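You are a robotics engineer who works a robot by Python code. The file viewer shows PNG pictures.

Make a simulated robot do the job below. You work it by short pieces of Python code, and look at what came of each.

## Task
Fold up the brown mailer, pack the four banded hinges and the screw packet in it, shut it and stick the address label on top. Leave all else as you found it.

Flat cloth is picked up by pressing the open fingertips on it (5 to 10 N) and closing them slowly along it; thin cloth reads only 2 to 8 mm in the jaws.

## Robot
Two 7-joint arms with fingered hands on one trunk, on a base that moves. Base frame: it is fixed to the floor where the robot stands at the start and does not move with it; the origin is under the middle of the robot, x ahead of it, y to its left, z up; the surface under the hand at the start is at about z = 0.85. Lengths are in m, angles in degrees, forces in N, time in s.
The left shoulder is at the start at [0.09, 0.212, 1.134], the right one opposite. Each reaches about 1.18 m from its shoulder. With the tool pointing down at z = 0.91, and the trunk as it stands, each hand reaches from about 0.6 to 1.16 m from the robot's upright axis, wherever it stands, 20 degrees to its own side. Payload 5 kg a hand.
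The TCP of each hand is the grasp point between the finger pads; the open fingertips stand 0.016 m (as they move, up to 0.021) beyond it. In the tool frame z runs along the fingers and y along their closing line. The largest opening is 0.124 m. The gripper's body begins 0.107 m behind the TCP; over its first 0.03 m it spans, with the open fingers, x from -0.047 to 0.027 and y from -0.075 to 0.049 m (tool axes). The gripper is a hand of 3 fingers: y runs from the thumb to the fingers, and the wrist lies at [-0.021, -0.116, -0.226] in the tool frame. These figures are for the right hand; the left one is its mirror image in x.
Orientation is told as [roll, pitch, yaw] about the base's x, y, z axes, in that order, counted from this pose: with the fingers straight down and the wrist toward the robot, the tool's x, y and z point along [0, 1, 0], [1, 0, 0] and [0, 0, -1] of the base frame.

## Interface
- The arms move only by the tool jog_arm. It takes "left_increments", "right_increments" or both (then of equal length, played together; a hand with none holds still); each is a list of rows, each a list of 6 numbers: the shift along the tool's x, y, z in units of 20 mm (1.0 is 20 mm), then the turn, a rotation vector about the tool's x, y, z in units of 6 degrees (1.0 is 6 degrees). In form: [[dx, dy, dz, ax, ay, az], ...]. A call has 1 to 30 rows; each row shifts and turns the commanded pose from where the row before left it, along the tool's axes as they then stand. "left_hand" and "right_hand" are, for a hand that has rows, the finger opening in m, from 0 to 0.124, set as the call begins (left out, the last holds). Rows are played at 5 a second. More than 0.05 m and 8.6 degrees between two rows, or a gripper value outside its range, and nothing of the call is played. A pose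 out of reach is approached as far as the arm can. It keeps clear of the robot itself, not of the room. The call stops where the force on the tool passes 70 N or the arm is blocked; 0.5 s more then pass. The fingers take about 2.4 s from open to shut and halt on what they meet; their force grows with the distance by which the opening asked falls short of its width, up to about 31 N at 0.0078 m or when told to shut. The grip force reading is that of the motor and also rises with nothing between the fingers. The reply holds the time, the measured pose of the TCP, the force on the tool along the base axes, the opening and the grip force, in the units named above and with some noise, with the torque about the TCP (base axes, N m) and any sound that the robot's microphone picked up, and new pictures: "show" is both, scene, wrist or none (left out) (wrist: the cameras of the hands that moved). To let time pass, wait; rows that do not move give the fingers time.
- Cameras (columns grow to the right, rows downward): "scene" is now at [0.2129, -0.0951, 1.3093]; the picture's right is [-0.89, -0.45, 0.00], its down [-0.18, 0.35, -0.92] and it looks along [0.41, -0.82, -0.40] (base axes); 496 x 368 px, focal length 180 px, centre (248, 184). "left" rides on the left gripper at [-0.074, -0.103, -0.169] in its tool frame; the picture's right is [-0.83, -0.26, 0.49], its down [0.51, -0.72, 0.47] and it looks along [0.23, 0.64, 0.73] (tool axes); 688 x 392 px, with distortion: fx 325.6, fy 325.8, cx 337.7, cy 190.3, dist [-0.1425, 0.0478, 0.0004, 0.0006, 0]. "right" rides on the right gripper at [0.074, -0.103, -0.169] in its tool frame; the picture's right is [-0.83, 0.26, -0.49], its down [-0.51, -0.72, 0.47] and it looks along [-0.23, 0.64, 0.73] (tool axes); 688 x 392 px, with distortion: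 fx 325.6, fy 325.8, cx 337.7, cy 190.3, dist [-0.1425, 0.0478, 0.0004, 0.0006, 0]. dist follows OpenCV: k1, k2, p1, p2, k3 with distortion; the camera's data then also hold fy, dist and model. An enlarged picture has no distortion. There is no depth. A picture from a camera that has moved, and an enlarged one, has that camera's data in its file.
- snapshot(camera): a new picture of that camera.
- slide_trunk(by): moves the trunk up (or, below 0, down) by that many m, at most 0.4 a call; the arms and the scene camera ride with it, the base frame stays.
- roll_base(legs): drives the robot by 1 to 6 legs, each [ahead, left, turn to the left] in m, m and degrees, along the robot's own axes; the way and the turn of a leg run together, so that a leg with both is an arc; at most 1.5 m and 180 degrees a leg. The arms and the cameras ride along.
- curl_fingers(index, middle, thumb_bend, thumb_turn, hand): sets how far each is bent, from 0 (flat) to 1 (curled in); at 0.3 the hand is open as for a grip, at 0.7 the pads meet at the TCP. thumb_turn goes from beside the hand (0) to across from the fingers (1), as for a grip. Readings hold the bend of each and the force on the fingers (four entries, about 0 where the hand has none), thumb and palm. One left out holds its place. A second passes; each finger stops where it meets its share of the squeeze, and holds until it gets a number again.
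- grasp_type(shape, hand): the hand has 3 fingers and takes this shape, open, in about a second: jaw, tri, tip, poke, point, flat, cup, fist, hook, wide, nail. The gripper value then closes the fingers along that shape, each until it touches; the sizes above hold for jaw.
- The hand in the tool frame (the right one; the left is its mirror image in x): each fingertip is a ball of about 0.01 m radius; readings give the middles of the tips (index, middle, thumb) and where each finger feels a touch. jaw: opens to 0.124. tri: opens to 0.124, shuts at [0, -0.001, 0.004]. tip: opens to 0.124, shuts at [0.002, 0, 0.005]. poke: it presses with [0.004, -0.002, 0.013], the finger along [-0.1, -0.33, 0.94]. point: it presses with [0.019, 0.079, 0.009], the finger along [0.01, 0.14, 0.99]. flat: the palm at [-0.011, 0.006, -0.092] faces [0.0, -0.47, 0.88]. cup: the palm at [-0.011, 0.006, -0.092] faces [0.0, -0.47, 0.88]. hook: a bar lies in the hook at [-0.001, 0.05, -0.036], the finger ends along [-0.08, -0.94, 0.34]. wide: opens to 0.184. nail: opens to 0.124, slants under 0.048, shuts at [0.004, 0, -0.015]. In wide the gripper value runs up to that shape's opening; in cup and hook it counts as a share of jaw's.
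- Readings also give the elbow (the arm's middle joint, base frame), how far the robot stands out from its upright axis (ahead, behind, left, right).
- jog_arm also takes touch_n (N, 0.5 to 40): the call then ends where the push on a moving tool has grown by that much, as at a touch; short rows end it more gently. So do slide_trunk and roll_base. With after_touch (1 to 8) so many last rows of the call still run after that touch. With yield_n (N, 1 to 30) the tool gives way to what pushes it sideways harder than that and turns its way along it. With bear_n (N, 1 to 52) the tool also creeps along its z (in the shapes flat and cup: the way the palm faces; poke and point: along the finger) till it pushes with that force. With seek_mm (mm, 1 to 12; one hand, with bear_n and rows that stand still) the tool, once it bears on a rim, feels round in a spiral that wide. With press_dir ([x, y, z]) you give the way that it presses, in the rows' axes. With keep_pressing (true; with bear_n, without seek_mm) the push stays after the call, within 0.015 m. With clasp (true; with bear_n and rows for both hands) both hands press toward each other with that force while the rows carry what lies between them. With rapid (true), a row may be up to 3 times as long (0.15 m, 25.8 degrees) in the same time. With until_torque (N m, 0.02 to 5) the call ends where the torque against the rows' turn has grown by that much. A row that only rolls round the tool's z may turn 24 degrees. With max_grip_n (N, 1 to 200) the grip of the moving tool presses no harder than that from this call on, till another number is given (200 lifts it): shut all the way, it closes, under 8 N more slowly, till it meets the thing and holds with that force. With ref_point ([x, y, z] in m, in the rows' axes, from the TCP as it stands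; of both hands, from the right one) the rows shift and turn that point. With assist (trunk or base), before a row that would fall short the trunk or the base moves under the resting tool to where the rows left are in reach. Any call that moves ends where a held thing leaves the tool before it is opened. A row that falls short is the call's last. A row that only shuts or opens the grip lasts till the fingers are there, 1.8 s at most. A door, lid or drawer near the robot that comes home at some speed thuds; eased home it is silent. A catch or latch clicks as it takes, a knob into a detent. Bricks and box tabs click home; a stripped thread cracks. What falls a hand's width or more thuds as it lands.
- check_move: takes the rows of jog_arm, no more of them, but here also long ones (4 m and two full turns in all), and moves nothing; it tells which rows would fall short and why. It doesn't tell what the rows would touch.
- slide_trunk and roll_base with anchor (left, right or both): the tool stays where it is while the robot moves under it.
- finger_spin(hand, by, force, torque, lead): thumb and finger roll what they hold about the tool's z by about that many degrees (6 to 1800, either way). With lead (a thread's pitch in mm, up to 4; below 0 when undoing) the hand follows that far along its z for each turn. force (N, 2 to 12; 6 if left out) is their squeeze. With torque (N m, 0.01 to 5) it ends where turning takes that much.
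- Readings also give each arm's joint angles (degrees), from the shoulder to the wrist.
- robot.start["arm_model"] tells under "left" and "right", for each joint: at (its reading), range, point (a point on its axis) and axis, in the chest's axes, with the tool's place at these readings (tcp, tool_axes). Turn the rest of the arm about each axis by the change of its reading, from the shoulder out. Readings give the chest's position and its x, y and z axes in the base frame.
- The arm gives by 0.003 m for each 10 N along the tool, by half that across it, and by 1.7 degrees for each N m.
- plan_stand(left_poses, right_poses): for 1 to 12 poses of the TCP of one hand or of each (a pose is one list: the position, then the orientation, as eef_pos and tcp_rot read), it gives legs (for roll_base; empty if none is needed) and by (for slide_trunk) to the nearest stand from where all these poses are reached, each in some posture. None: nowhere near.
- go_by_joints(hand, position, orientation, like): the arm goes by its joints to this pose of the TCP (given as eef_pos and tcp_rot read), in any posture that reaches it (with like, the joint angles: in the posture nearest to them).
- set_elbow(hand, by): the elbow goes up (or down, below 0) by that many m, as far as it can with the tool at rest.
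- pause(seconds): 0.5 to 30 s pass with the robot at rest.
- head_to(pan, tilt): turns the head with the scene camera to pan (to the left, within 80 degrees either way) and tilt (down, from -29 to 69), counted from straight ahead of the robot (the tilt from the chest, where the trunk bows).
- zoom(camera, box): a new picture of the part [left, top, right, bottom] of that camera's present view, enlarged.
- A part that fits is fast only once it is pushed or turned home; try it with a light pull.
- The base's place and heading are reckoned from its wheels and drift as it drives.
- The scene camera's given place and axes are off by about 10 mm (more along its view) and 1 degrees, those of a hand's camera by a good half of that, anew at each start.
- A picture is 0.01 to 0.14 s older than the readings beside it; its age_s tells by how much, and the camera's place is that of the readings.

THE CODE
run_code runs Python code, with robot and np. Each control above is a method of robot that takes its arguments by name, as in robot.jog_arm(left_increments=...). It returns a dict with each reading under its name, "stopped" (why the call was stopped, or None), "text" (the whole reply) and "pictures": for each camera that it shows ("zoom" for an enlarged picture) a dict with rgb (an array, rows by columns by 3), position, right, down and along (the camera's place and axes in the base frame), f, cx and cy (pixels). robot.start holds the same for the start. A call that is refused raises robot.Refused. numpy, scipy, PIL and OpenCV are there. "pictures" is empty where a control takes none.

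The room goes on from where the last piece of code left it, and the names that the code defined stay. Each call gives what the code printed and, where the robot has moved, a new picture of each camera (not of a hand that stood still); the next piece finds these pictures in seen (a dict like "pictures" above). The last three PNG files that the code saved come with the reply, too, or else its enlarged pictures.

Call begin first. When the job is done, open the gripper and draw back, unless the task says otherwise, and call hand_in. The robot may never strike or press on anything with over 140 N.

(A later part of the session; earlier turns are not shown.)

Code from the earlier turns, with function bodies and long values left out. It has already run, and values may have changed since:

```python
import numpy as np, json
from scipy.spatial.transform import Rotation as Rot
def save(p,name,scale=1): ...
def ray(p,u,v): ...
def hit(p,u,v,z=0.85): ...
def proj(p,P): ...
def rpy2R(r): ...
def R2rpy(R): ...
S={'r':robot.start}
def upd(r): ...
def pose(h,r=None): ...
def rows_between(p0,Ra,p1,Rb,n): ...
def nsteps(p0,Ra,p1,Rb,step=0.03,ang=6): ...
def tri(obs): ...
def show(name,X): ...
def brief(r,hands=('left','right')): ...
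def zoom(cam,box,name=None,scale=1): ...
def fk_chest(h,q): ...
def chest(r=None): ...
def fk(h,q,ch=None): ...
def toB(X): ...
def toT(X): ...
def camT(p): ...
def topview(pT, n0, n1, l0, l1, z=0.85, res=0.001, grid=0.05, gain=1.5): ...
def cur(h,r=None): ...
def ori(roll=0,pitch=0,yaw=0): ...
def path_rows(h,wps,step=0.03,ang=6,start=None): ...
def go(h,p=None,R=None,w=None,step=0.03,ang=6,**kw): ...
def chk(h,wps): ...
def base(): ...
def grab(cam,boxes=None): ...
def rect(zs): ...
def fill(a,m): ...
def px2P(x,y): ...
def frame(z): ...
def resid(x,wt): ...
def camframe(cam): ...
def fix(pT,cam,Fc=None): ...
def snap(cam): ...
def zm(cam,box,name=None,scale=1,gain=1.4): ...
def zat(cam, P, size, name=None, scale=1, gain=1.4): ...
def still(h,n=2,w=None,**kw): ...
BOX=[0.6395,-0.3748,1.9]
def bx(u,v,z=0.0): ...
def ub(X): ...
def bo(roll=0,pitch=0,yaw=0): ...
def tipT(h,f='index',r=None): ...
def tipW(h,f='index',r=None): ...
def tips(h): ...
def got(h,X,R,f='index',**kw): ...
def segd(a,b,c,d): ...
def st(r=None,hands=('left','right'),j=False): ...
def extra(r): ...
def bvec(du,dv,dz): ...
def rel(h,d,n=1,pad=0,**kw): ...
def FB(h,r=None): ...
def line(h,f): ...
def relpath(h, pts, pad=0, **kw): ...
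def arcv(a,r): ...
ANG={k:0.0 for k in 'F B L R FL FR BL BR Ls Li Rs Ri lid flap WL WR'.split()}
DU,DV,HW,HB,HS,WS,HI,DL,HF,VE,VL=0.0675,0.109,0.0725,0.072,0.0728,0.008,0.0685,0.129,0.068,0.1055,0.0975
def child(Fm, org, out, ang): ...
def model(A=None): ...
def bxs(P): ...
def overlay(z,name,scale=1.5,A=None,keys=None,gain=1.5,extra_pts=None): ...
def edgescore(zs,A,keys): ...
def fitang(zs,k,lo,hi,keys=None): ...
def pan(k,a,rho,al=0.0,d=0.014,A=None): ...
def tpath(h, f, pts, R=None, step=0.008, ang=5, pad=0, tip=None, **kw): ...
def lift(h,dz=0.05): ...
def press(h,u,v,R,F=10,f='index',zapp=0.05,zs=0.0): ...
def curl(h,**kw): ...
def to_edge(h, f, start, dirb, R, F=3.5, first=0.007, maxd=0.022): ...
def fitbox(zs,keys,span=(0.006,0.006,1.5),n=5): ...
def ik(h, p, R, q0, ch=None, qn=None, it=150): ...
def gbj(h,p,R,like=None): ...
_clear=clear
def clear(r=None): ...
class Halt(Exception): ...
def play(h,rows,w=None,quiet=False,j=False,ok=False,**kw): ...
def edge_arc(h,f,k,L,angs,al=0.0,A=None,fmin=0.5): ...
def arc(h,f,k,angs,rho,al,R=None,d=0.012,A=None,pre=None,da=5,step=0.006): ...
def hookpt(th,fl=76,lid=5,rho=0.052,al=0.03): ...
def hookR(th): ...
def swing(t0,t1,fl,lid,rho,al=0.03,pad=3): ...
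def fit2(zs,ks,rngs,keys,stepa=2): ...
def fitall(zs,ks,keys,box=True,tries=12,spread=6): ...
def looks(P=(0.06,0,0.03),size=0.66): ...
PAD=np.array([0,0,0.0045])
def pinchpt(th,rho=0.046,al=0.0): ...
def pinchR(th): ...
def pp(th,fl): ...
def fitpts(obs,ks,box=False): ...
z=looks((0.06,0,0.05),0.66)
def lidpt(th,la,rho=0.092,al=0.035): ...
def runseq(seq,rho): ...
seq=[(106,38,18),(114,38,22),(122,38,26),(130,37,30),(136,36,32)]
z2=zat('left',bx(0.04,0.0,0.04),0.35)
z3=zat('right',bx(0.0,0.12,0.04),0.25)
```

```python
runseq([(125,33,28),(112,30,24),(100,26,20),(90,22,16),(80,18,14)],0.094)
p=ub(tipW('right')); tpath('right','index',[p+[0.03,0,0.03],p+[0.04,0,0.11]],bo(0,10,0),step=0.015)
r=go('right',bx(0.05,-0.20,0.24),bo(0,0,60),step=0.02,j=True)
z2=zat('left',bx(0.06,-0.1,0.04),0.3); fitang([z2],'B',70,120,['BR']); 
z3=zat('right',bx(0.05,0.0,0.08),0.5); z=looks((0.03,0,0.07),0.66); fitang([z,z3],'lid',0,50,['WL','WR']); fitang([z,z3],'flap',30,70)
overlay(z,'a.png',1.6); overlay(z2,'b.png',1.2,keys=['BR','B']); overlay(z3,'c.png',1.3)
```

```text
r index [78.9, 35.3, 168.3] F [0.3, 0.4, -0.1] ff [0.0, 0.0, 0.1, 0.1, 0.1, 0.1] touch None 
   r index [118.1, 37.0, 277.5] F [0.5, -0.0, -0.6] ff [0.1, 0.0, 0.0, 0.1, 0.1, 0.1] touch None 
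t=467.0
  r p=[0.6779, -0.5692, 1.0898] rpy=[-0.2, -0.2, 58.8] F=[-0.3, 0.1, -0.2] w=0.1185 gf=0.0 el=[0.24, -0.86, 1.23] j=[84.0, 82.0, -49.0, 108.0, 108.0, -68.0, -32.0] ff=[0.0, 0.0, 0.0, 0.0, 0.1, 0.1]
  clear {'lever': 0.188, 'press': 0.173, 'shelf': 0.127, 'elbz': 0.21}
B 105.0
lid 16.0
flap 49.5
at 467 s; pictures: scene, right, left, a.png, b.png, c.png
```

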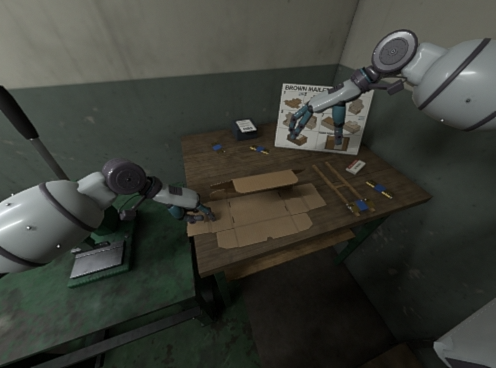

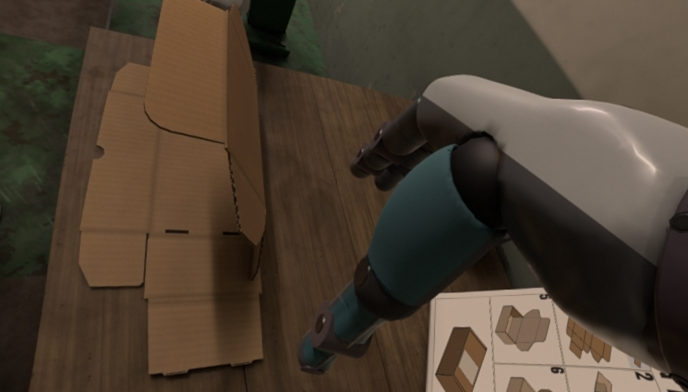

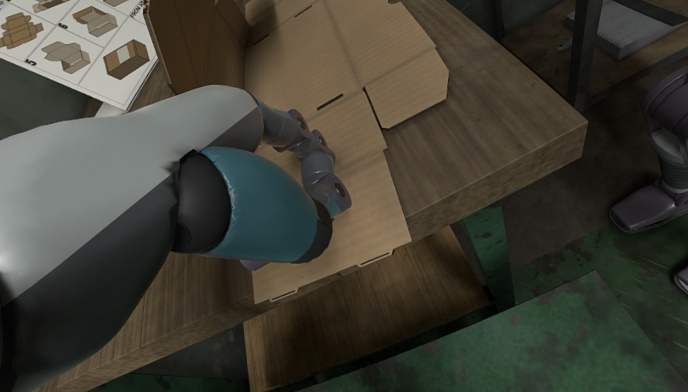

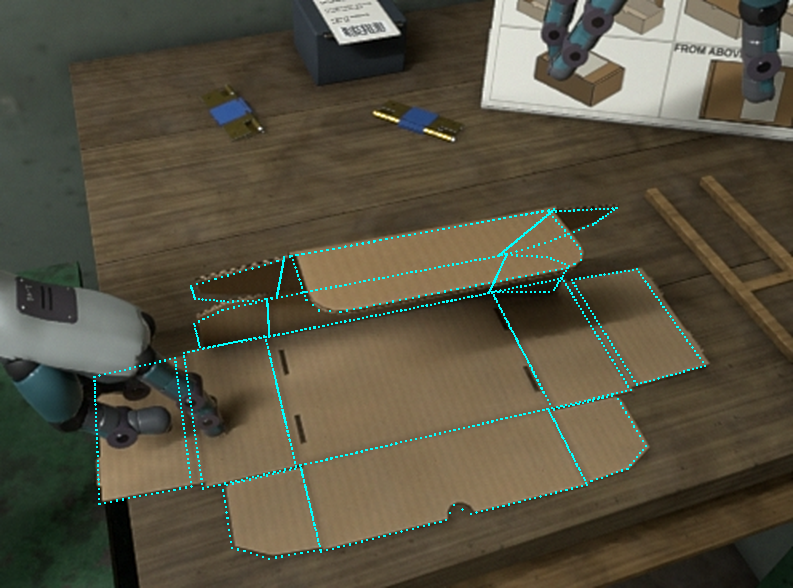

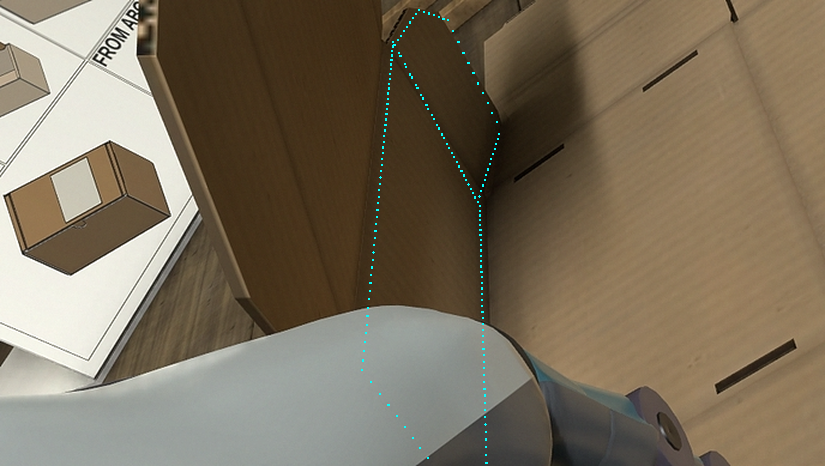

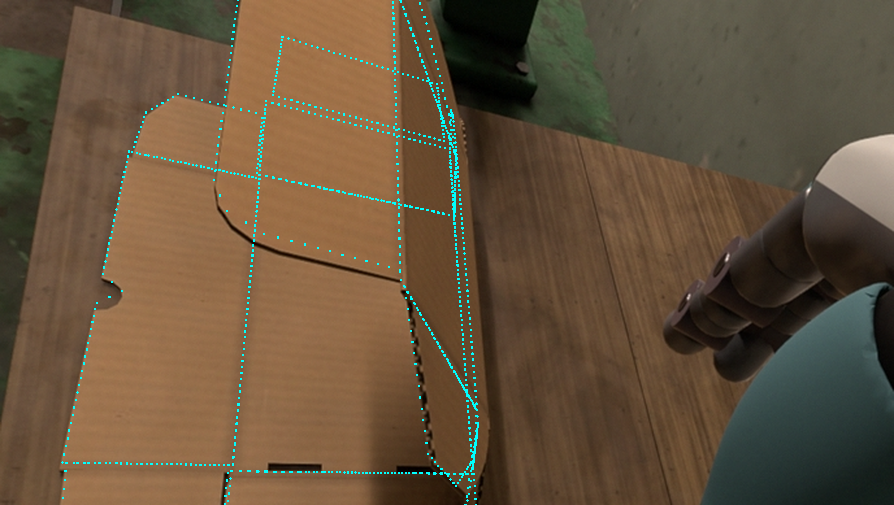

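```python
ANG.update(B=103,lid=17.5,flap=49)
r=go('right',[0.76,-0.62,1.12],ori(0,0,50),step=0.02,j=True)
lift('left',0.04)
RL=bo(0,0,-60)
tpath('left','index',[[-0.055,0.10,0.05],[-0.055,0.01,0.04]],RL,step=0.015)
press('left',-0.052,0.01,RL,5,zapp=0.03)
d=np.array([0.71-BOX[0],-0.385-BOX[1],0])
r=rel('left',d,n=14,pad=2,bear_n=5); line('left','index')
BOX[0]+=d[0]; BOX[1]+=d[1]
z2=zat('right',bx(-0.03,-0.12,0.0),0.4); z=looks((0.0,0,0.04),0.66)
fitbox([z,z2],['F','FL','FR','R','Ri'],span=(0.015,0.015,5),n=9); overlay(z,'a.png',1.6); overlay(z2,'b.png',1.2)
```

```text
t=468.7
  r p=[0.7582, -0.6165, 1.1194] rpy=[0.2, 0.3, 49.8] F=[0.0, -0.6, 0.1] w=0.1185 gf=0.1 el=[0.3, -0.84, 1.22] j=[92.0, 75.0, -50.0, 94.0, 102.0, -75.0, -28.0] ff=[0.0, 0.0, 0.0, 0.0, 0.0, 0.1]
  clear {'lever': 0.189, 'press': 0.174, 'shelf': 0.151, 'elbz': 0.212}
   l index [-54.2, 9.8, 39.8] F [-0.2, 0.0, -0.2] ff [0.0, 0.1, 0.1, 0.0, 0.1, 0.1] touch None 
   l index [-51.7, 11.1, 18.7] F [0.1, 0.6, -0.3] ff [0.1, 0.0, 0.0, 0.0, 0.0, 0.0] touch None 
   l index [-52.8, 7.0, 11.1] F [0.3, 0.5, 3.0] ff [3.8, 0.0, 0.0, 0.0, 0.0, 0.1] touch [[-0.0191, 0.078, 0.007], None, None] 
t=480.4
  l p=[0.6374, -0.2989, 0.8592] rpy=[-0.2, -0.4, -61.5] F=[-1.3, 0.5, 5.0] w=0.0001 gf=0.1
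   l index [28.9, -10.1, 11.1] F [-1.9, 0.8, 4.2] ff [3.8, 0.1, 0.1, 0.1, 0.0, 0.1] touch [[-0.0184, 0.0775, 0.0074], None, None] 
BOX [0.7237, -0.3779, -1.96]
at 480 s; pictures: scene, right, left, a.png, b.png
```

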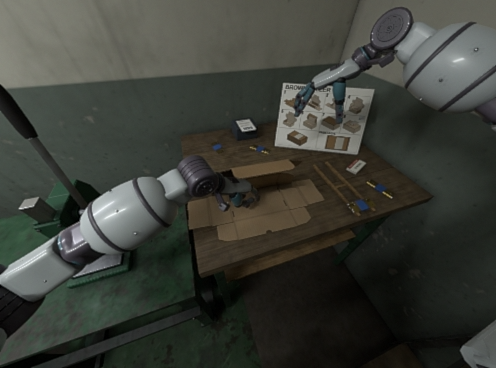

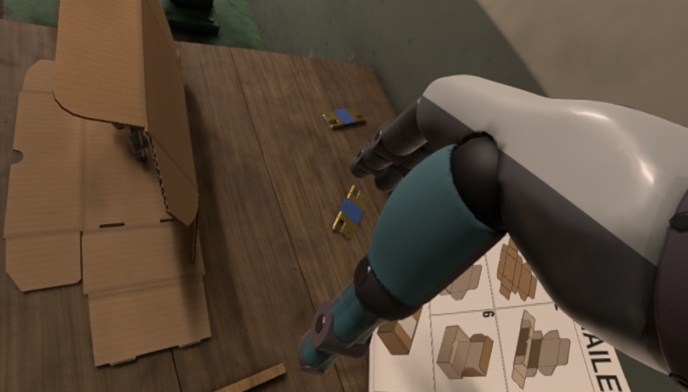

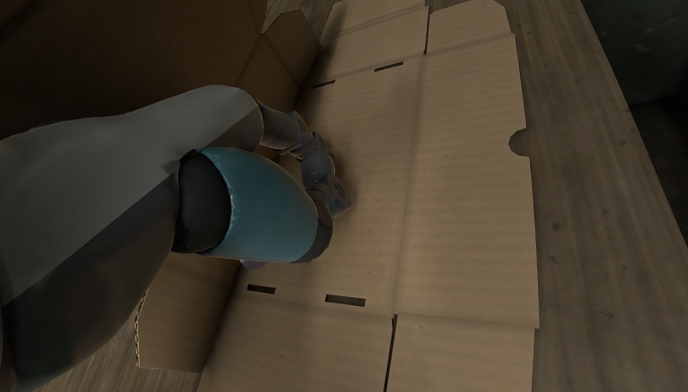

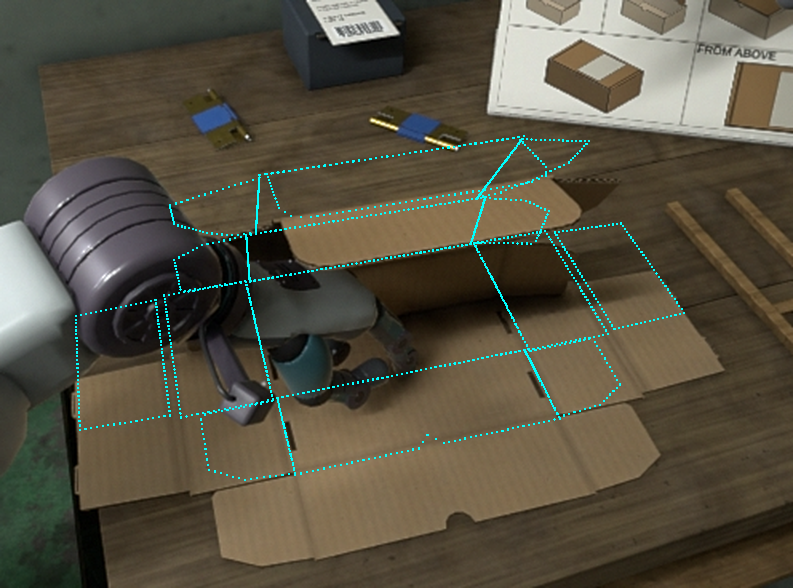

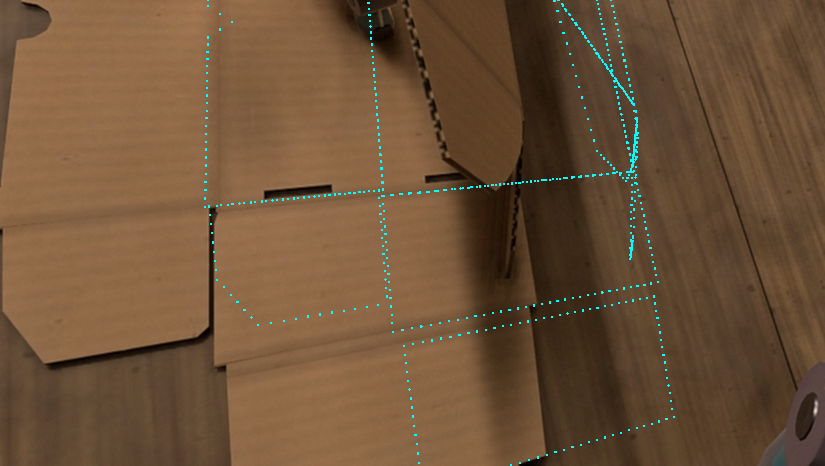

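```python
BOX[0]-=0.065; BOX[1]+=0.01
fitbox([z,z2],['F','FL','FR','R','Ri'],span=(0.02,0.02,4),n=11)
r=still('left',3,bear_n=3)
lift('left',0.012)
RL=bo(0,4,-60)
tpath('left','index',[[-0.045,0.03,0.03]],RL,step=0.012)
press('left',-0.045,0.03,RL,12,zapp=0.028)
z2=zat('right',bx(-0.0,-0.10,0.05),0.4); z=looks((0.0,0,0.04),0.66); z3=zat('left',bx(0.0,-0.05,0.02),0.4)
fitall([z,z2,z3],['B','lid','flap'],['F','FL','FR','R','Ri','BR','WR','flap'],spread=3); overlay(z,'a.png',1.6); overlay(z2,'b.png',1.2); overlay(z3,'c.png',1.2)
```

```text
BOX [0.6555, -0.3765, -1.67]
   l index [-44.7, 29.4, 32.5] F [1.0, -0.7, -0.8] ff [0.0, 0.0, 0.0, 0.0, 0.1, 0.1] touch None 
   l index [-44.8, 28.8, 18.2] F [0.3, -0.7, -0.1] ff [0.0, 0.0, 0.0, 0.1, 0.0, 0.0] touch None 
   l index [-45.9, 28.9, 10.1] F [-1.0, 2.2, 8.4] ff [10.8, 0.1, 0.0, 0.0, 0.0, 0.1] touch [[-0.0202, 0.082, 0.0078], None, None] 
BOX [0.6535, -0.3754, -1.49] {'B': 97.8, 'lid': 18.8, 'flap': 47.5}
at 488 s; pictures: scene, left, a.png, b.png, c.png
```

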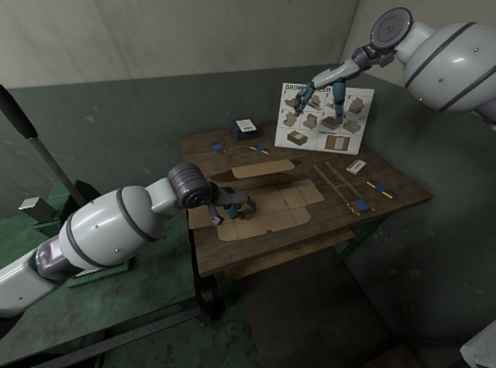

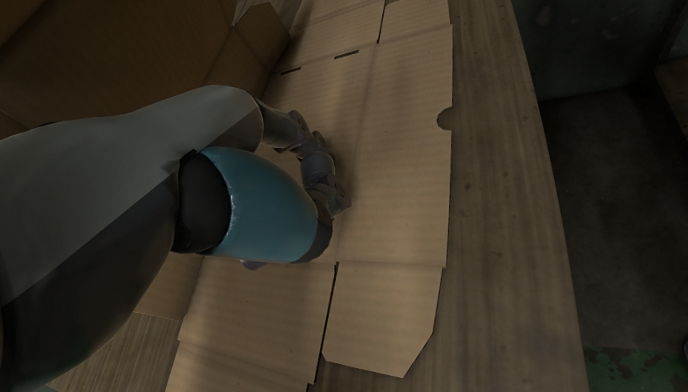

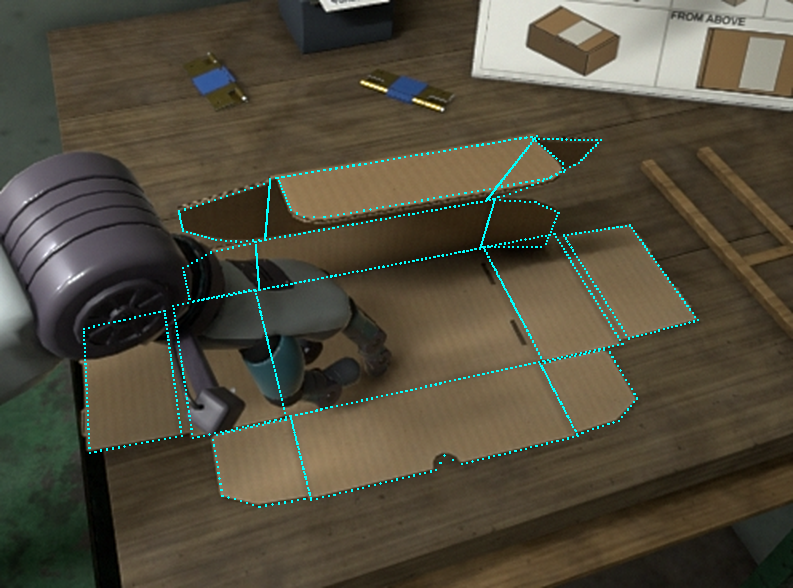

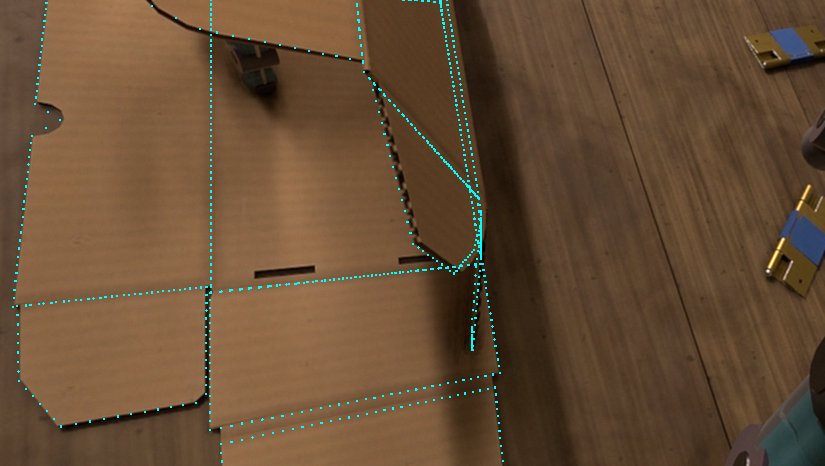

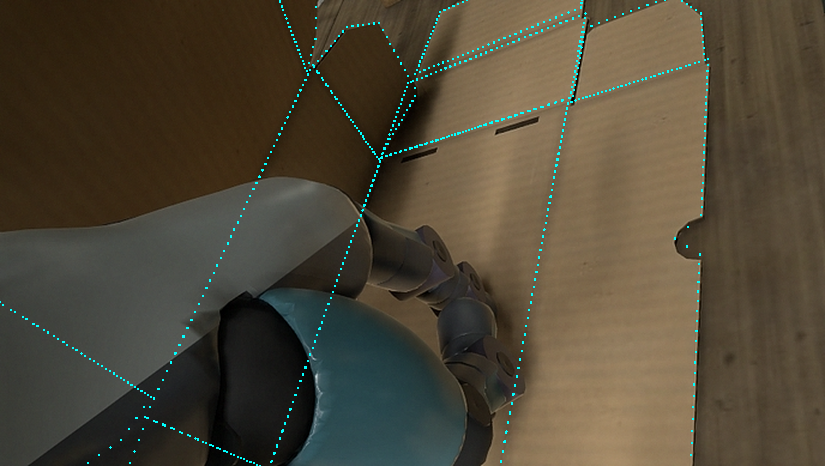

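```python
def Rb(M): # box-frame rotation -> T frame
    return Rot.from_euler('z',BOX[2],degrees=True).as_matrix()@M
def wingclamp(th,la,h=0.088,s=0.038,tilt=17,back=0.0):
    o,e1,e2,e3=model({'B':th,'lid':la})[0]['lid']   # e1 up the lid, e2=+v, e3 inner normal
    t=np.radians(tilt); zt=e2*np.cos(t)-e1*np.sin(t); yt=-e3; xt=np.cross(yt,zt)
    P=o+e1*h-e2*(VL+s)-e3*0.0015-zt*back
    return P,Rb(np.stack([xt,yt,zt],1))
def plan(h,poses,tip=PAD):
    q=np.array(S['r'][h+'_joint angles'],float)
    for P,R in poses:
        q,e=ik(h,bx(*P)-R@tip,R,q); pts=toT(fk(h,q)[2]); rr=dict(S['r']); rr[h+'_joint angles']=q; rr[h+'_elbow']=pts[3]
        print(q.round(0),'e%.3f'%e,'el',pts[3].round(2),'wr',pts[5].round(2),clear(rr))
poses=[wingclamp(98,19,back=0.09),wingclamp(98,19),wingclamp(95,-10),wingclamp(93,-45),wingclamp(93,-25,back=0.09)]
print([R2rpy(R).round(0) for P,R in poses])
plan('right',poses)
chk('right',[(bx(*P)-R@PAD,R) for P,R in poses])
```

```text
[array([ 73., -27.,  -1.]), array([ 73., -27.,  -1.]), array([73.,  5., -1.]), array([73., 42., -1.]), array([73., 22., -1.])]
[ 170.  114. -147.  102.  164.  -42.  -45.] e0.085 el [ 0.07 -0.85  1.09] wr [ 0.51 -0.86  1.08] {'lever': 0.266, 'press': 0.226, 'shelf': 0.033, 'elbz': 0.162}
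[ 170.  112. -147.  109.  164.  -31.  -53.] e0.171 el [ 0.08 -0.85  1.11] wr [ 0.52 -0.8   1.11] {'lever': 0.266, 'press': 0.226, 'shelf': 0.045, 'elbz': 0.162}
[ 41.  84. -33. 103. 164. -28.  -9.] e0.000 el [ 0.2  -0.86  1.2 ] wr [ 0.6  -0.74  1.07] {'lever': 0.266, 'press': 0.226, 'shelf': 0.111, 'elbz': 0.162}
[ 69.  72. -50.  88. 128. -56.  50.] e0.000 el [ 0.28 -0.83  1.15] wr [ 0.71 -0.74  1.1 ] {'lever': 0.266, 'press': 0.226, 'shelf': 0.148, 'elbz': 0.162}
[ 58.  81. -42.  89. 146. -48.  20.] e0.000 el [ 0.22 -0.86  1.19] wr [ 0.66 -0.82  1.12] {'lever': 0.266, 'press': 0.226, 'shelf': 0.123, 'elbz': 0.162}
every row is in reach
at 488 s; pictures: scene
```

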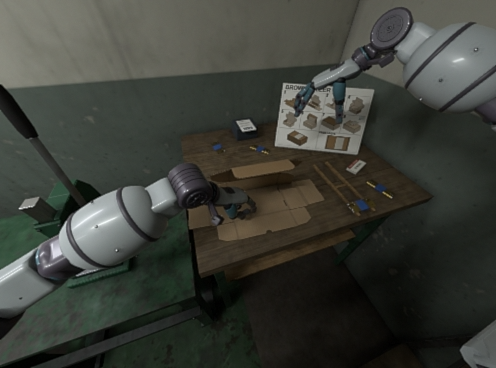

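```python
def shape(h,s,w=None):
    r=upd(robot.grasp_type(shape=s,hand=h)); r=upd(robot.pause(seconds=1.2))
    if w is not None: r=still(h,8,w)
    return r
lift('left',0.02)
tpath('left','index',[[-0.075,0.10,0.06],[-0.10,0.20,0.12]],bo(0,4,-60),step=0.015)
shape('right','point'); print(S['r']['right_fingertips'])
RR=bo(0,8,78)
plan('right',[([-0.06,-0.2,0.1],RR),([-0.04,-0.06,0.012],RR)],tipT('right'))
def wingclampL(th,la,h=0.088,s=0.038,tilt=17,back=0.0):
    o,e1,e2,e3=model({'B':th,'lid':la})[0]['lid']
    t=np.radians(tilt); zt=-e2*np.cos(t)-e1*np.sin(t); yt=-e3; xt=np.cross(yt,zt)
    return o+e1*h+e2*(VL+s)-e3*0.0015-zt*back,Rb(np.stack([xt,yt,zt],1))
poses=[wingclampL(98,19,back=0.07),wingclampL(98,19),wingclampL(95,-10),wingclampL(93,-45),wingclampL(93,-25,back=0.07)]
plan('left',poses); chk('left',[(bx(*P)-R@PAD,R) for P,R in poses])
```

```text
l index [-103.9, 199.5, 121.0] F [-0.2, -0.3, 0.0] ff [0.0, 0.0, 0.1, 0.0, 0.0, 0.0] touch None 
[[0.0189, 0.0774, 0.0005], [-0.0135, -0.0085, -0.0696], [0.0229, 0.0383, -0.0333]]
[ 75.  92. -58. 109. 114. -66. -61.] e0.000 el [ 0.17 -0.87  1.26] wr [ 0.59 -0.74  1.2 ] {'lever': 0.297, 'press': 0.266, 'shelf': 0.1, 'elbz': 0.241}
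[ 73.  79. -61. 114.  97. -59. -44.] e0.000 el [ 0.25 -0.85  1.18] wr [ 0.61 -0.6   1.11] {'lever': 0.297, 'press': 0.266, 'shelf': 0.136, 'elbz': 0.241}
[ 51.  44. -43. 118.  81. -10.  28.] e0.000 el [0.23 0.35 0.94] wr [0.55 0.06 1.01] {'lever': 0.214, 'press': 0.217, 'shelf': 0.152, 'elbz': np.float64(0.09)}
[ 48.  33. -41. 116.  64. -15.  37.] e0.000 el [0.24 0.28 0.88] wr [ 0.56 -0.01  0.99] {'lever': 0.252, 'press': 0.262, 'shelf': 0.152, 'elbz': np.float64(0.032)}
[ 54.  24. -32. 111.  59. -49.  65.] e0.000 el [0.3  0.22 0.87] wr [ 0.62 -0.01  1.07] {'lever': 0.222, 'press': 0.236, 'shelf': 0.152, 'elbz': np.float64(0.025)}
[ 65.  19. -33.  95.  71. -72.  85.] e0.000 el [0.38 0.19 0.92] wr [ 0.73 -0.02  1.1 ] {'lever': 0.172, 'press': 0.194, 'shelf': 0.152, 'elbz': np.float64(0.072)}
[ 60.  26. -28. 104.  71. -63.  71.] e0.000 el [0.33 0.24 0.91] wr [0.68 0.05 1.11] {'lever': 0.143, 'press': 0.165, 'shelf': 0.152, 'elbz': np.float64(0.061)}
every row is in reach
at 495 s; pictures: scene, right, left
```

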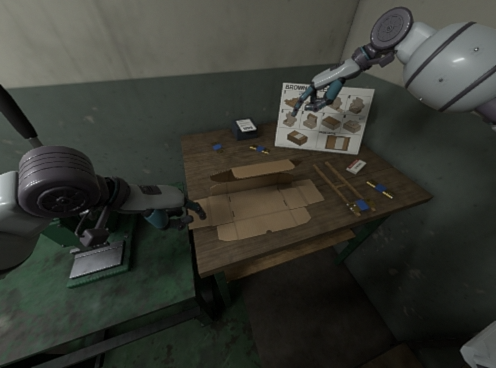

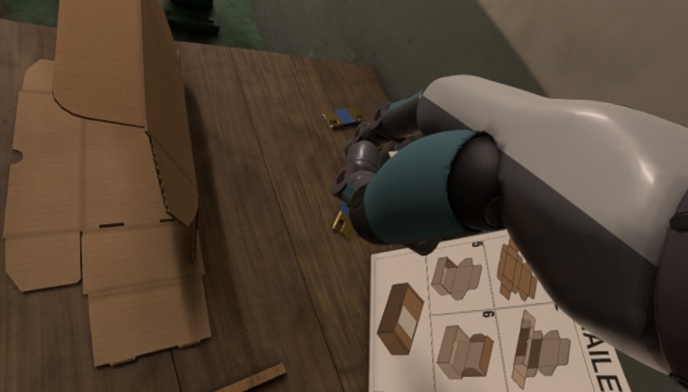

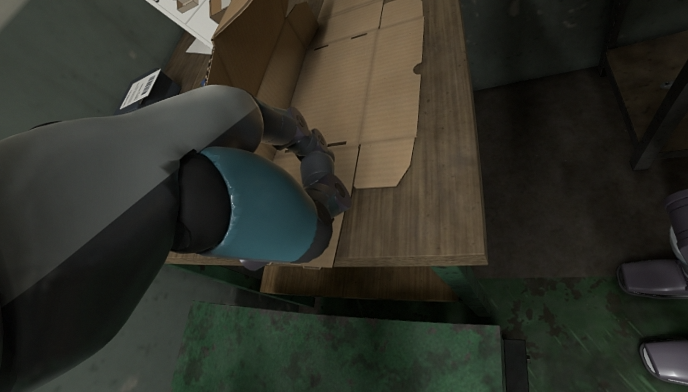

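```python
def clear(r=None):
    r=r or S['r']; c=_clear(r); el=toT(r['left_elbow'])
    c['elbz']=round(float(min(el[2]-(0.74 if el[1]>0.0 else 0.85),r['right_elbow'][2]-0.85)),3); return c
r=upd(robot.roll_base(legs=[[0,0,8]])); extra(r); st(j=True); print(base())
r=upd(robot.head_to(pan=-30,tilt=45))
shape('right','jaw',0.0)
z2=zat('right',bx(-0.0,-0.10,0.05),0.4); z=looks((0.0,0,0.04),0.66); z3=zat('left',bx(0.0,-0.0,0.02),0.45)
fitbox([z,z2,z3],['F','FL','FR','R','Ri'],span=(0.008,0.008,2),n=7)
fitall([z,z2,z3],['B','lid','flap'],['F','FL','FR','R','Ri','BR','WR','flap'],spread=2); overlay(z,'a.png',1.6); overlay(z3,'c.png',1.2)
```

```text
t=496.0
  l p=[0.5182, -0.0275, 0.9736] rpy=[-0.0, 3.9, -53.5] F=[-0.4, -0.4, -0.4] w=0.1190 gf=0.1 el=[0.25, 0.43, 1.09] j=[83.0, 50.0, -61.0, 133.0, 72.0, -73.0, 10.0] ff=[0.1, 0.1, 0.1, 0.0, 0.0, 0.1]
  r p=[0.8103, -0.5111, 1.1192] rpy=[0.1, 0.3, 57.7] F=[-0.3, 0.4, -0.5] w=0.0000 gf=0.0 el=[0.38, -0.79, 1.22] j=[92.0, 75.0, -50.0, 94.0, 102.0, -75.0, -28.0] ff=[0.1, 0.1, 0.1, 0.0, 0.0, 0.0]
  clear {'lever': 0.303, 'press': 0.292, 'shelf': 0.206, 'elbz': 0.354}
(np.float64(0.0256), np.float64(-0.1928), 12.7)
BOX [0.6544, -0.3721, -1.32]
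BOX [0.6536, -0.3764, -1.28] {'B': 96.7, 'lid': 20.6, 'flap': 50.0}
at 509 s; pictures: scene, right, left, a.png, c.png
```

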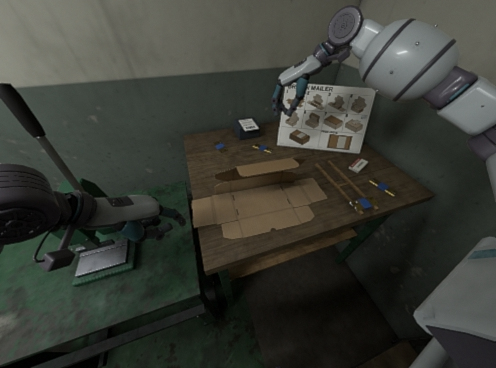

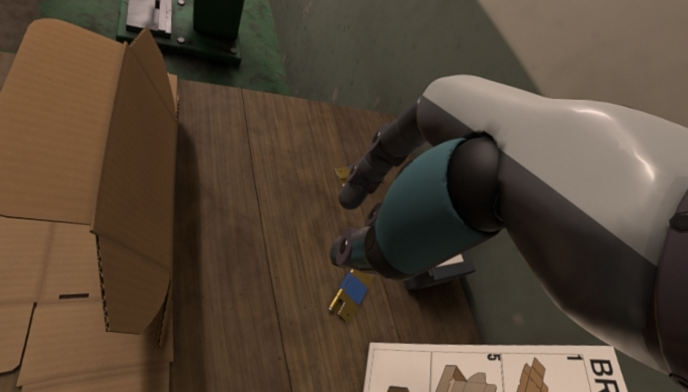

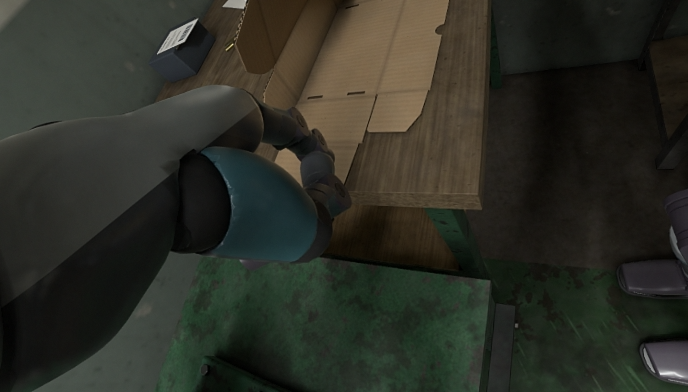

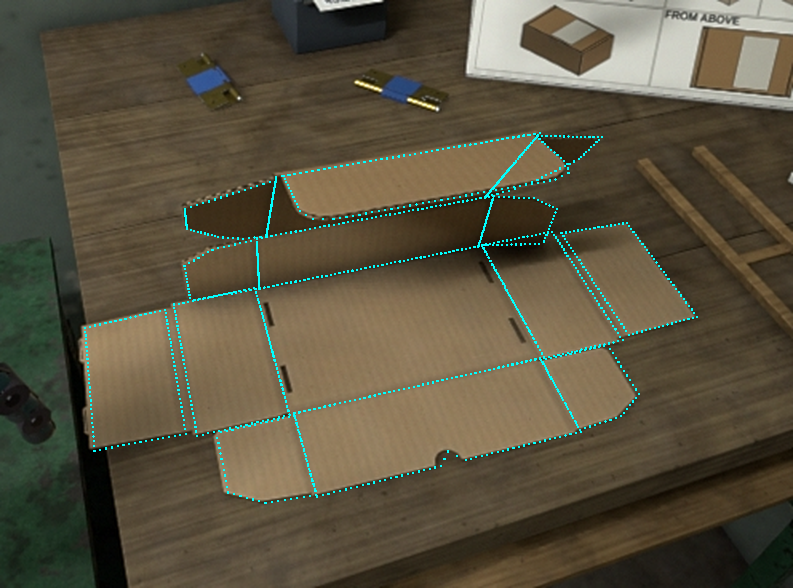

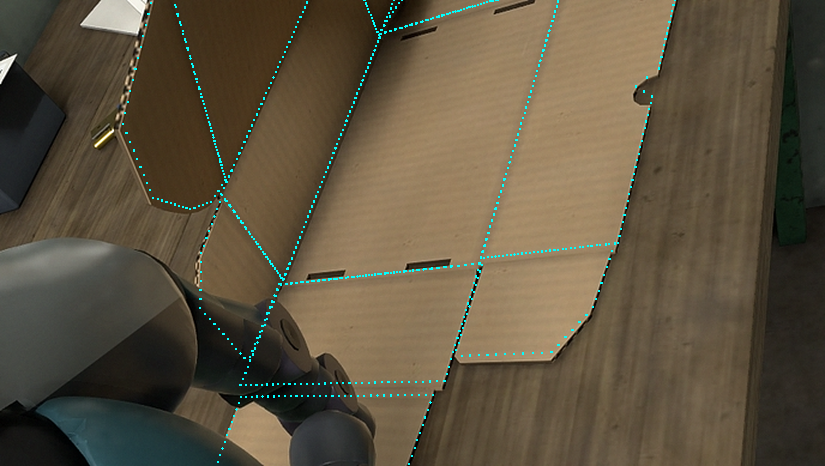

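```python
BOX[1]=-0.374
r=still('right',10,0.0,max_grip_n=6); print(r['right_fingertips'])
JT=np.array([0,0,0.005])
def pressj(h,u,v,R,F=12,zapp=0.05):
    tpath(h,'thumb',[[u,v,zapp],[u,v,0.021]],R,step=0.02,pad=1,tip=JT)
    r=rel(h,[0,0,-0.016],n=8,touch_n=3,quiet=True)
    r=still(h,4,bear_n=F,keep_pressing=True); line(h,'thumb'); return r
RR=bo(0,3,78)
tpath('right','thumb',[[0.10,-0.20,0.27],[-0.04,-0.20,0.25],[-0.04,-0.16,0.10]],RR,tip=JT,step=0.025); st(j=True)
pressj('right',-0.04,-0.145,RR); st(j=True)
shape('left','jaw',0.06)
P,R=wingclampL(97,20,back=0.075)
tpath('left','thumb',[[-0.06,0.25,0.16],P],[R,R],tip=PAD,step=0.02,pad=2); st(j=True)
```

```text
[[0.0093, 0.0094, 0.0047], [-0.0162, 0.0056, 0.0047], [0.0001, -0.0047, 0.0028]]
   r thumb [-39.8, -165.1, 98.9] F [-1.0, 0.7, 0.0] ff [0.0, 0.0, 0.0, 0.1, 0.0, 0.1] touch None 
t=515.6
  l p=[0.519, -0.029, 0.9735] rpy=[-0.1, 4.0, -53.7] F=[0.0, 0.5, 0.1] w=0.1190 gf=0.0 el=[0.25, 0.43, 1.09] j=[84.0, 50.0, -61.0, 133.0, 72.0, -73.0, 10.0] ff=[0.1, 0.0, 0.1, 0.1, 0.0, 0.1]
  r p=[0.6113, -0.5335, 0.9506] rpy=[0.5, 3.1, 76.7] F=[-1.0, 0.7, 0.0] w=0.0001 gf=5.5 el=[0.23, -0.85, 1.29] j=[75.0, 97.0, -62.0, 118.0, 116.0, -54.0, -54.0] ff=[0.0, 0.0, 0.0, 0.1, 0.0, 0.1]
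  clear {'lever': 0.304, 'press': 0.292, 'shelf': 0.145, 'elbz': 0.353}
   r thumb [-41.6, -150.3, 27.5] F [-0.2, -0.3, -0.3] ff [0.1, 0.1, 0.1, 0.1, 0.0, 0.1] touch None 
   r thumb [-42.2, -148.6, 17.0] F [0.8, 1.4, 9.6] ff [16.0, 0.0, 0.0, 0.0, 0.1, 0.0] touch [[0.0116, 0.0071, 0.0123], None, None] 
t=520.8
  l p=[0.5175, -0.0262, 0.9732] rpy=[-0.1, 3.9, -53.6] F=[0.0, -0.4, -1.0] w=0.1190 gf=0.1 el=[0.25, 0.43, 1.09] j=[84.0, 50.0, -61.0, 133.0, 72.0, -73.0, 10.0] ff=[0.0, 0.1, 0.0, 0.1, 0.0, 0.0]
  r p=[0.6097, -0.5158, 0.8687] rpy=[-0.2, 2.9, 76.5] F=[0.7, 0.9, 11.4] w=0.0001 gf=6.2 el=[0.26, -0.85, 1.26] j=[70.0, 93.0, -66.0, 116.0, 111.0, -45.0, -55.0] ff=[16.0, 0.0, 0.0, 0.0, 0.1, 0.0]
  clear {'lever': 0.304, 'press': 0.292, 'shelf': 0.156, 'elbz': 0.353}
   l thumb [-25.5, 206.6, 155.8] F [0.2, -0.0, 0.1] ff [0.0, 0.0, 0.0, 0.0, 0.0, 0.0] touch None 
t=531.4
  l p=[0.6683, -0.1647, 1.0248] rpy=[-73.0, -27.0, -1.1] F=[0.6, 0.0, 0.0] w=0.0606 gf=0.1 el=[0.21, 0.33, 0.92] j=[58.0, 36.0, -49.0, 114.0, 87.0, -14.0, 22.0] ff=[0.0, 0.0, 0.0, 0.0, 0.0, 0.0]
  r p=[0.6098, -0.5155, 0.8685] rpy=[-0.1, 2.9, 76.5] F=[0.7, 0.7, 10.8] w=0.0001 gf=5.8 el=[0.26, -0.85, 1.26] j=[70.0, 93.0, -66.0, 116.0, 111.0, -45.0, -55.0] ff=[15.9, 0.0, 0.0, 0.0, 0.0, 0.0]
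  clear {'lever': 0.211, 'press': 0.216, 'shelf': 0.156, 'elbz': 0.182}
at 531 s; pictures: scene, right, left
```

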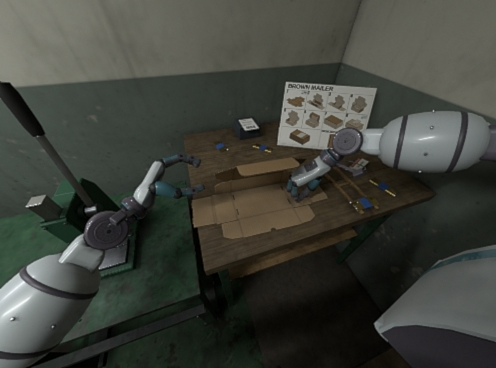

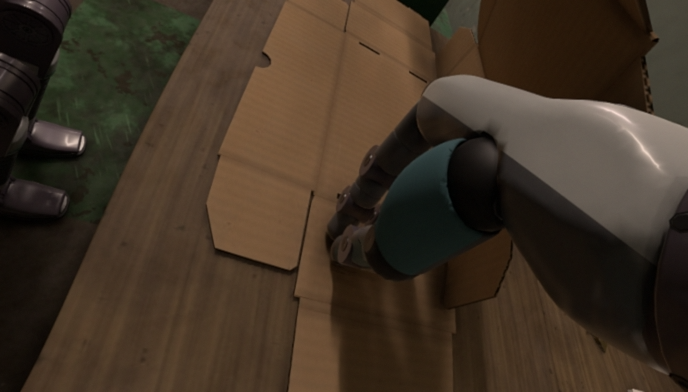

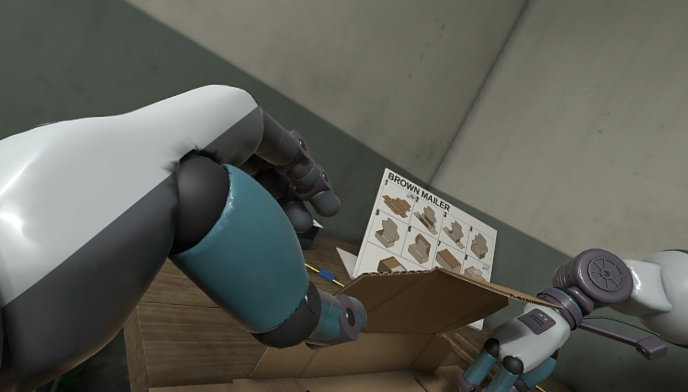

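```python
P,R=wingclampL(97,20,h=0.083,s=0.03)
tpath('left','thumb',[P],R,tip=PAD,step=0.01,pad=2)
r=still('left',10,0.0,max_grip_n=25); st(r,['left'],True); line('left','thumb')
def turnlid(seq):
    ps=[wingclampL(t,l,h=0.083,s=0.03) for t,l in seq]
    r=tpath('left','thumb',[p for p,_ in ps],[R for _,R in ps],tip=PAD,step=0.01,ang=3,pad=3); print('   torque',toT(r['left_wrist_torque']).round(2)); return r
turnlid([(96.5,12),(96,4),(95,-4),(94,-12)])
z2=zat('right',bx(0.06,-0.06,0.08),0.35); z=looks((0.05,0,0.08),0.5); overlay(z,'a.png',1.6,A={'B':94,'lid':-12}); 
```

```text
l thumb [-13.5, 128.6, 128.3] F [-0.2, -0.0, -0.1] ff [0.0, 0.1, 0.0, 0.0, 0.1, 0.0] touch None 
t=538.7
  l p=[0.6782, -0.2418, 1.0001] rpy=[-73.1, -26.9, -1.2] F=[-0.7, -1.2, 2.9] w=0.0000 gf=24.6 el=[0.23, 0.26, 0.88] j=[55.0, 26.0, -49.0, 111.0, 69.0, -16.0, 31.0] ff=[16.6, 5.9, 0.0, 0.0, 21.9, 0.0]
  clear {'lever': 0.255, 'press': 0.269, 'shelf': 0.155, 'elbz': 0.137}
   l thumb [12.5, 130.2, 144.5] F [-0.2, -0.5, 0.6] ff [16.6, 5.9, 0.0, 0.0, 21.9, 0.0] touch [[-0.0072, -0.0015, 0.0047], [0.0161, -0.0001, 0.0023], [-0.0006, -0.0038, 0.0025]] 
   l thumb [62.1, 128.0, 159.3] F [0.6, 0.9, 0.2] ff [15.7, 10.9, 0.1, 0.0, 26.2, 0.1] touch [[-0.0134, -0.0059, 0.0033], [0.0167, 0.0025, 0.0046], [-0.0022, -0.0062, 0.003]] 
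   torque [ 0.05 -0.08  0.01]
at 542 s; pictures: scene, left, a.png
```

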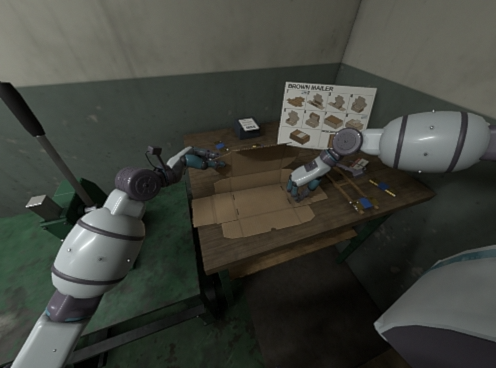

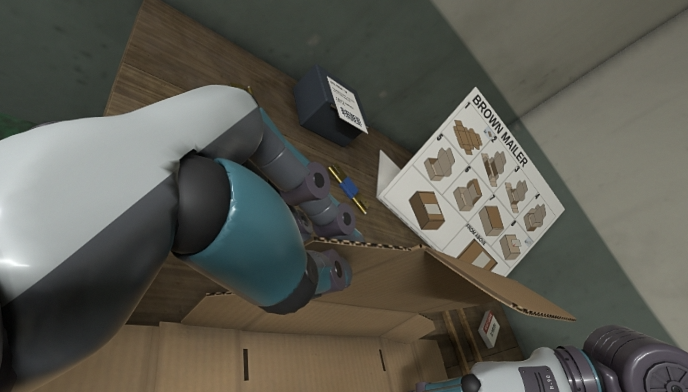

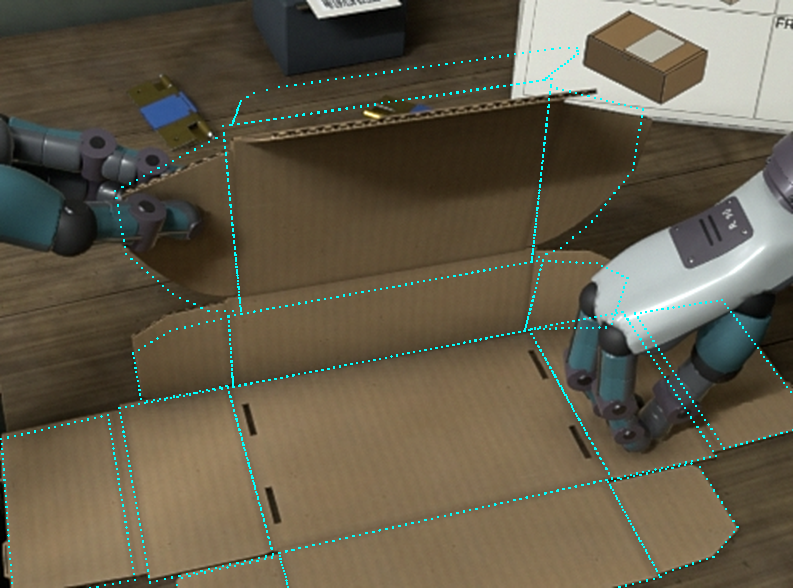

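```python
def meas_lid(name=None,rb=(65,105),rl=(-60,25)):
    z=looks((0.05,0,0.08),0.5); z2=snap('left'); z2=zm('left',[300,196,644,392])
    fitang([z,z2],'B',*rb,['BL','BR']); fitang([z,z2],'lid',*rl,['WR','WL'])
    if name: overlay(z,name,1.6)
meas_lid('a.png')
def turn2(seq):
    pts=[wingclampL(t,l,h=0.083,s=0.03)[0] for t,l,x in seq]; Rs=[wingclampL(t,l-x,h=0.083,s=0.03)[1] for t,l,x in seq]
    r=tpath('left','thumb',pts,Rs,tip=PAD,step=0.01,ang=3,pad=3); print('   torque',toT(r['left_wrist_torque']).round(2),r['left_bend']); return r
turn2([(94,-12,10),(94,-12,20)]); meas_lid('b.png')
```

```text
B 83.0
lid 11.0
   l thumb [64.0, 128.0, 163.0] F [2.0, 1.8, 0.8] ff [14.5, 13.5, 0.2, 0.1, 26.1, 0.1] touch [[-0.0081, -0.0049, 0.0041], [0.0192, 0.0046, 0.0073], [-0.0015, -0.0064, 0.0032]] 
   torque [-0.05 -0.25  0.02] [0.71, 0.7, 0.69, 1.0]
B 95.5
lid -14.0
at 544 s; pictures: scene, left, a.png, b.png
```

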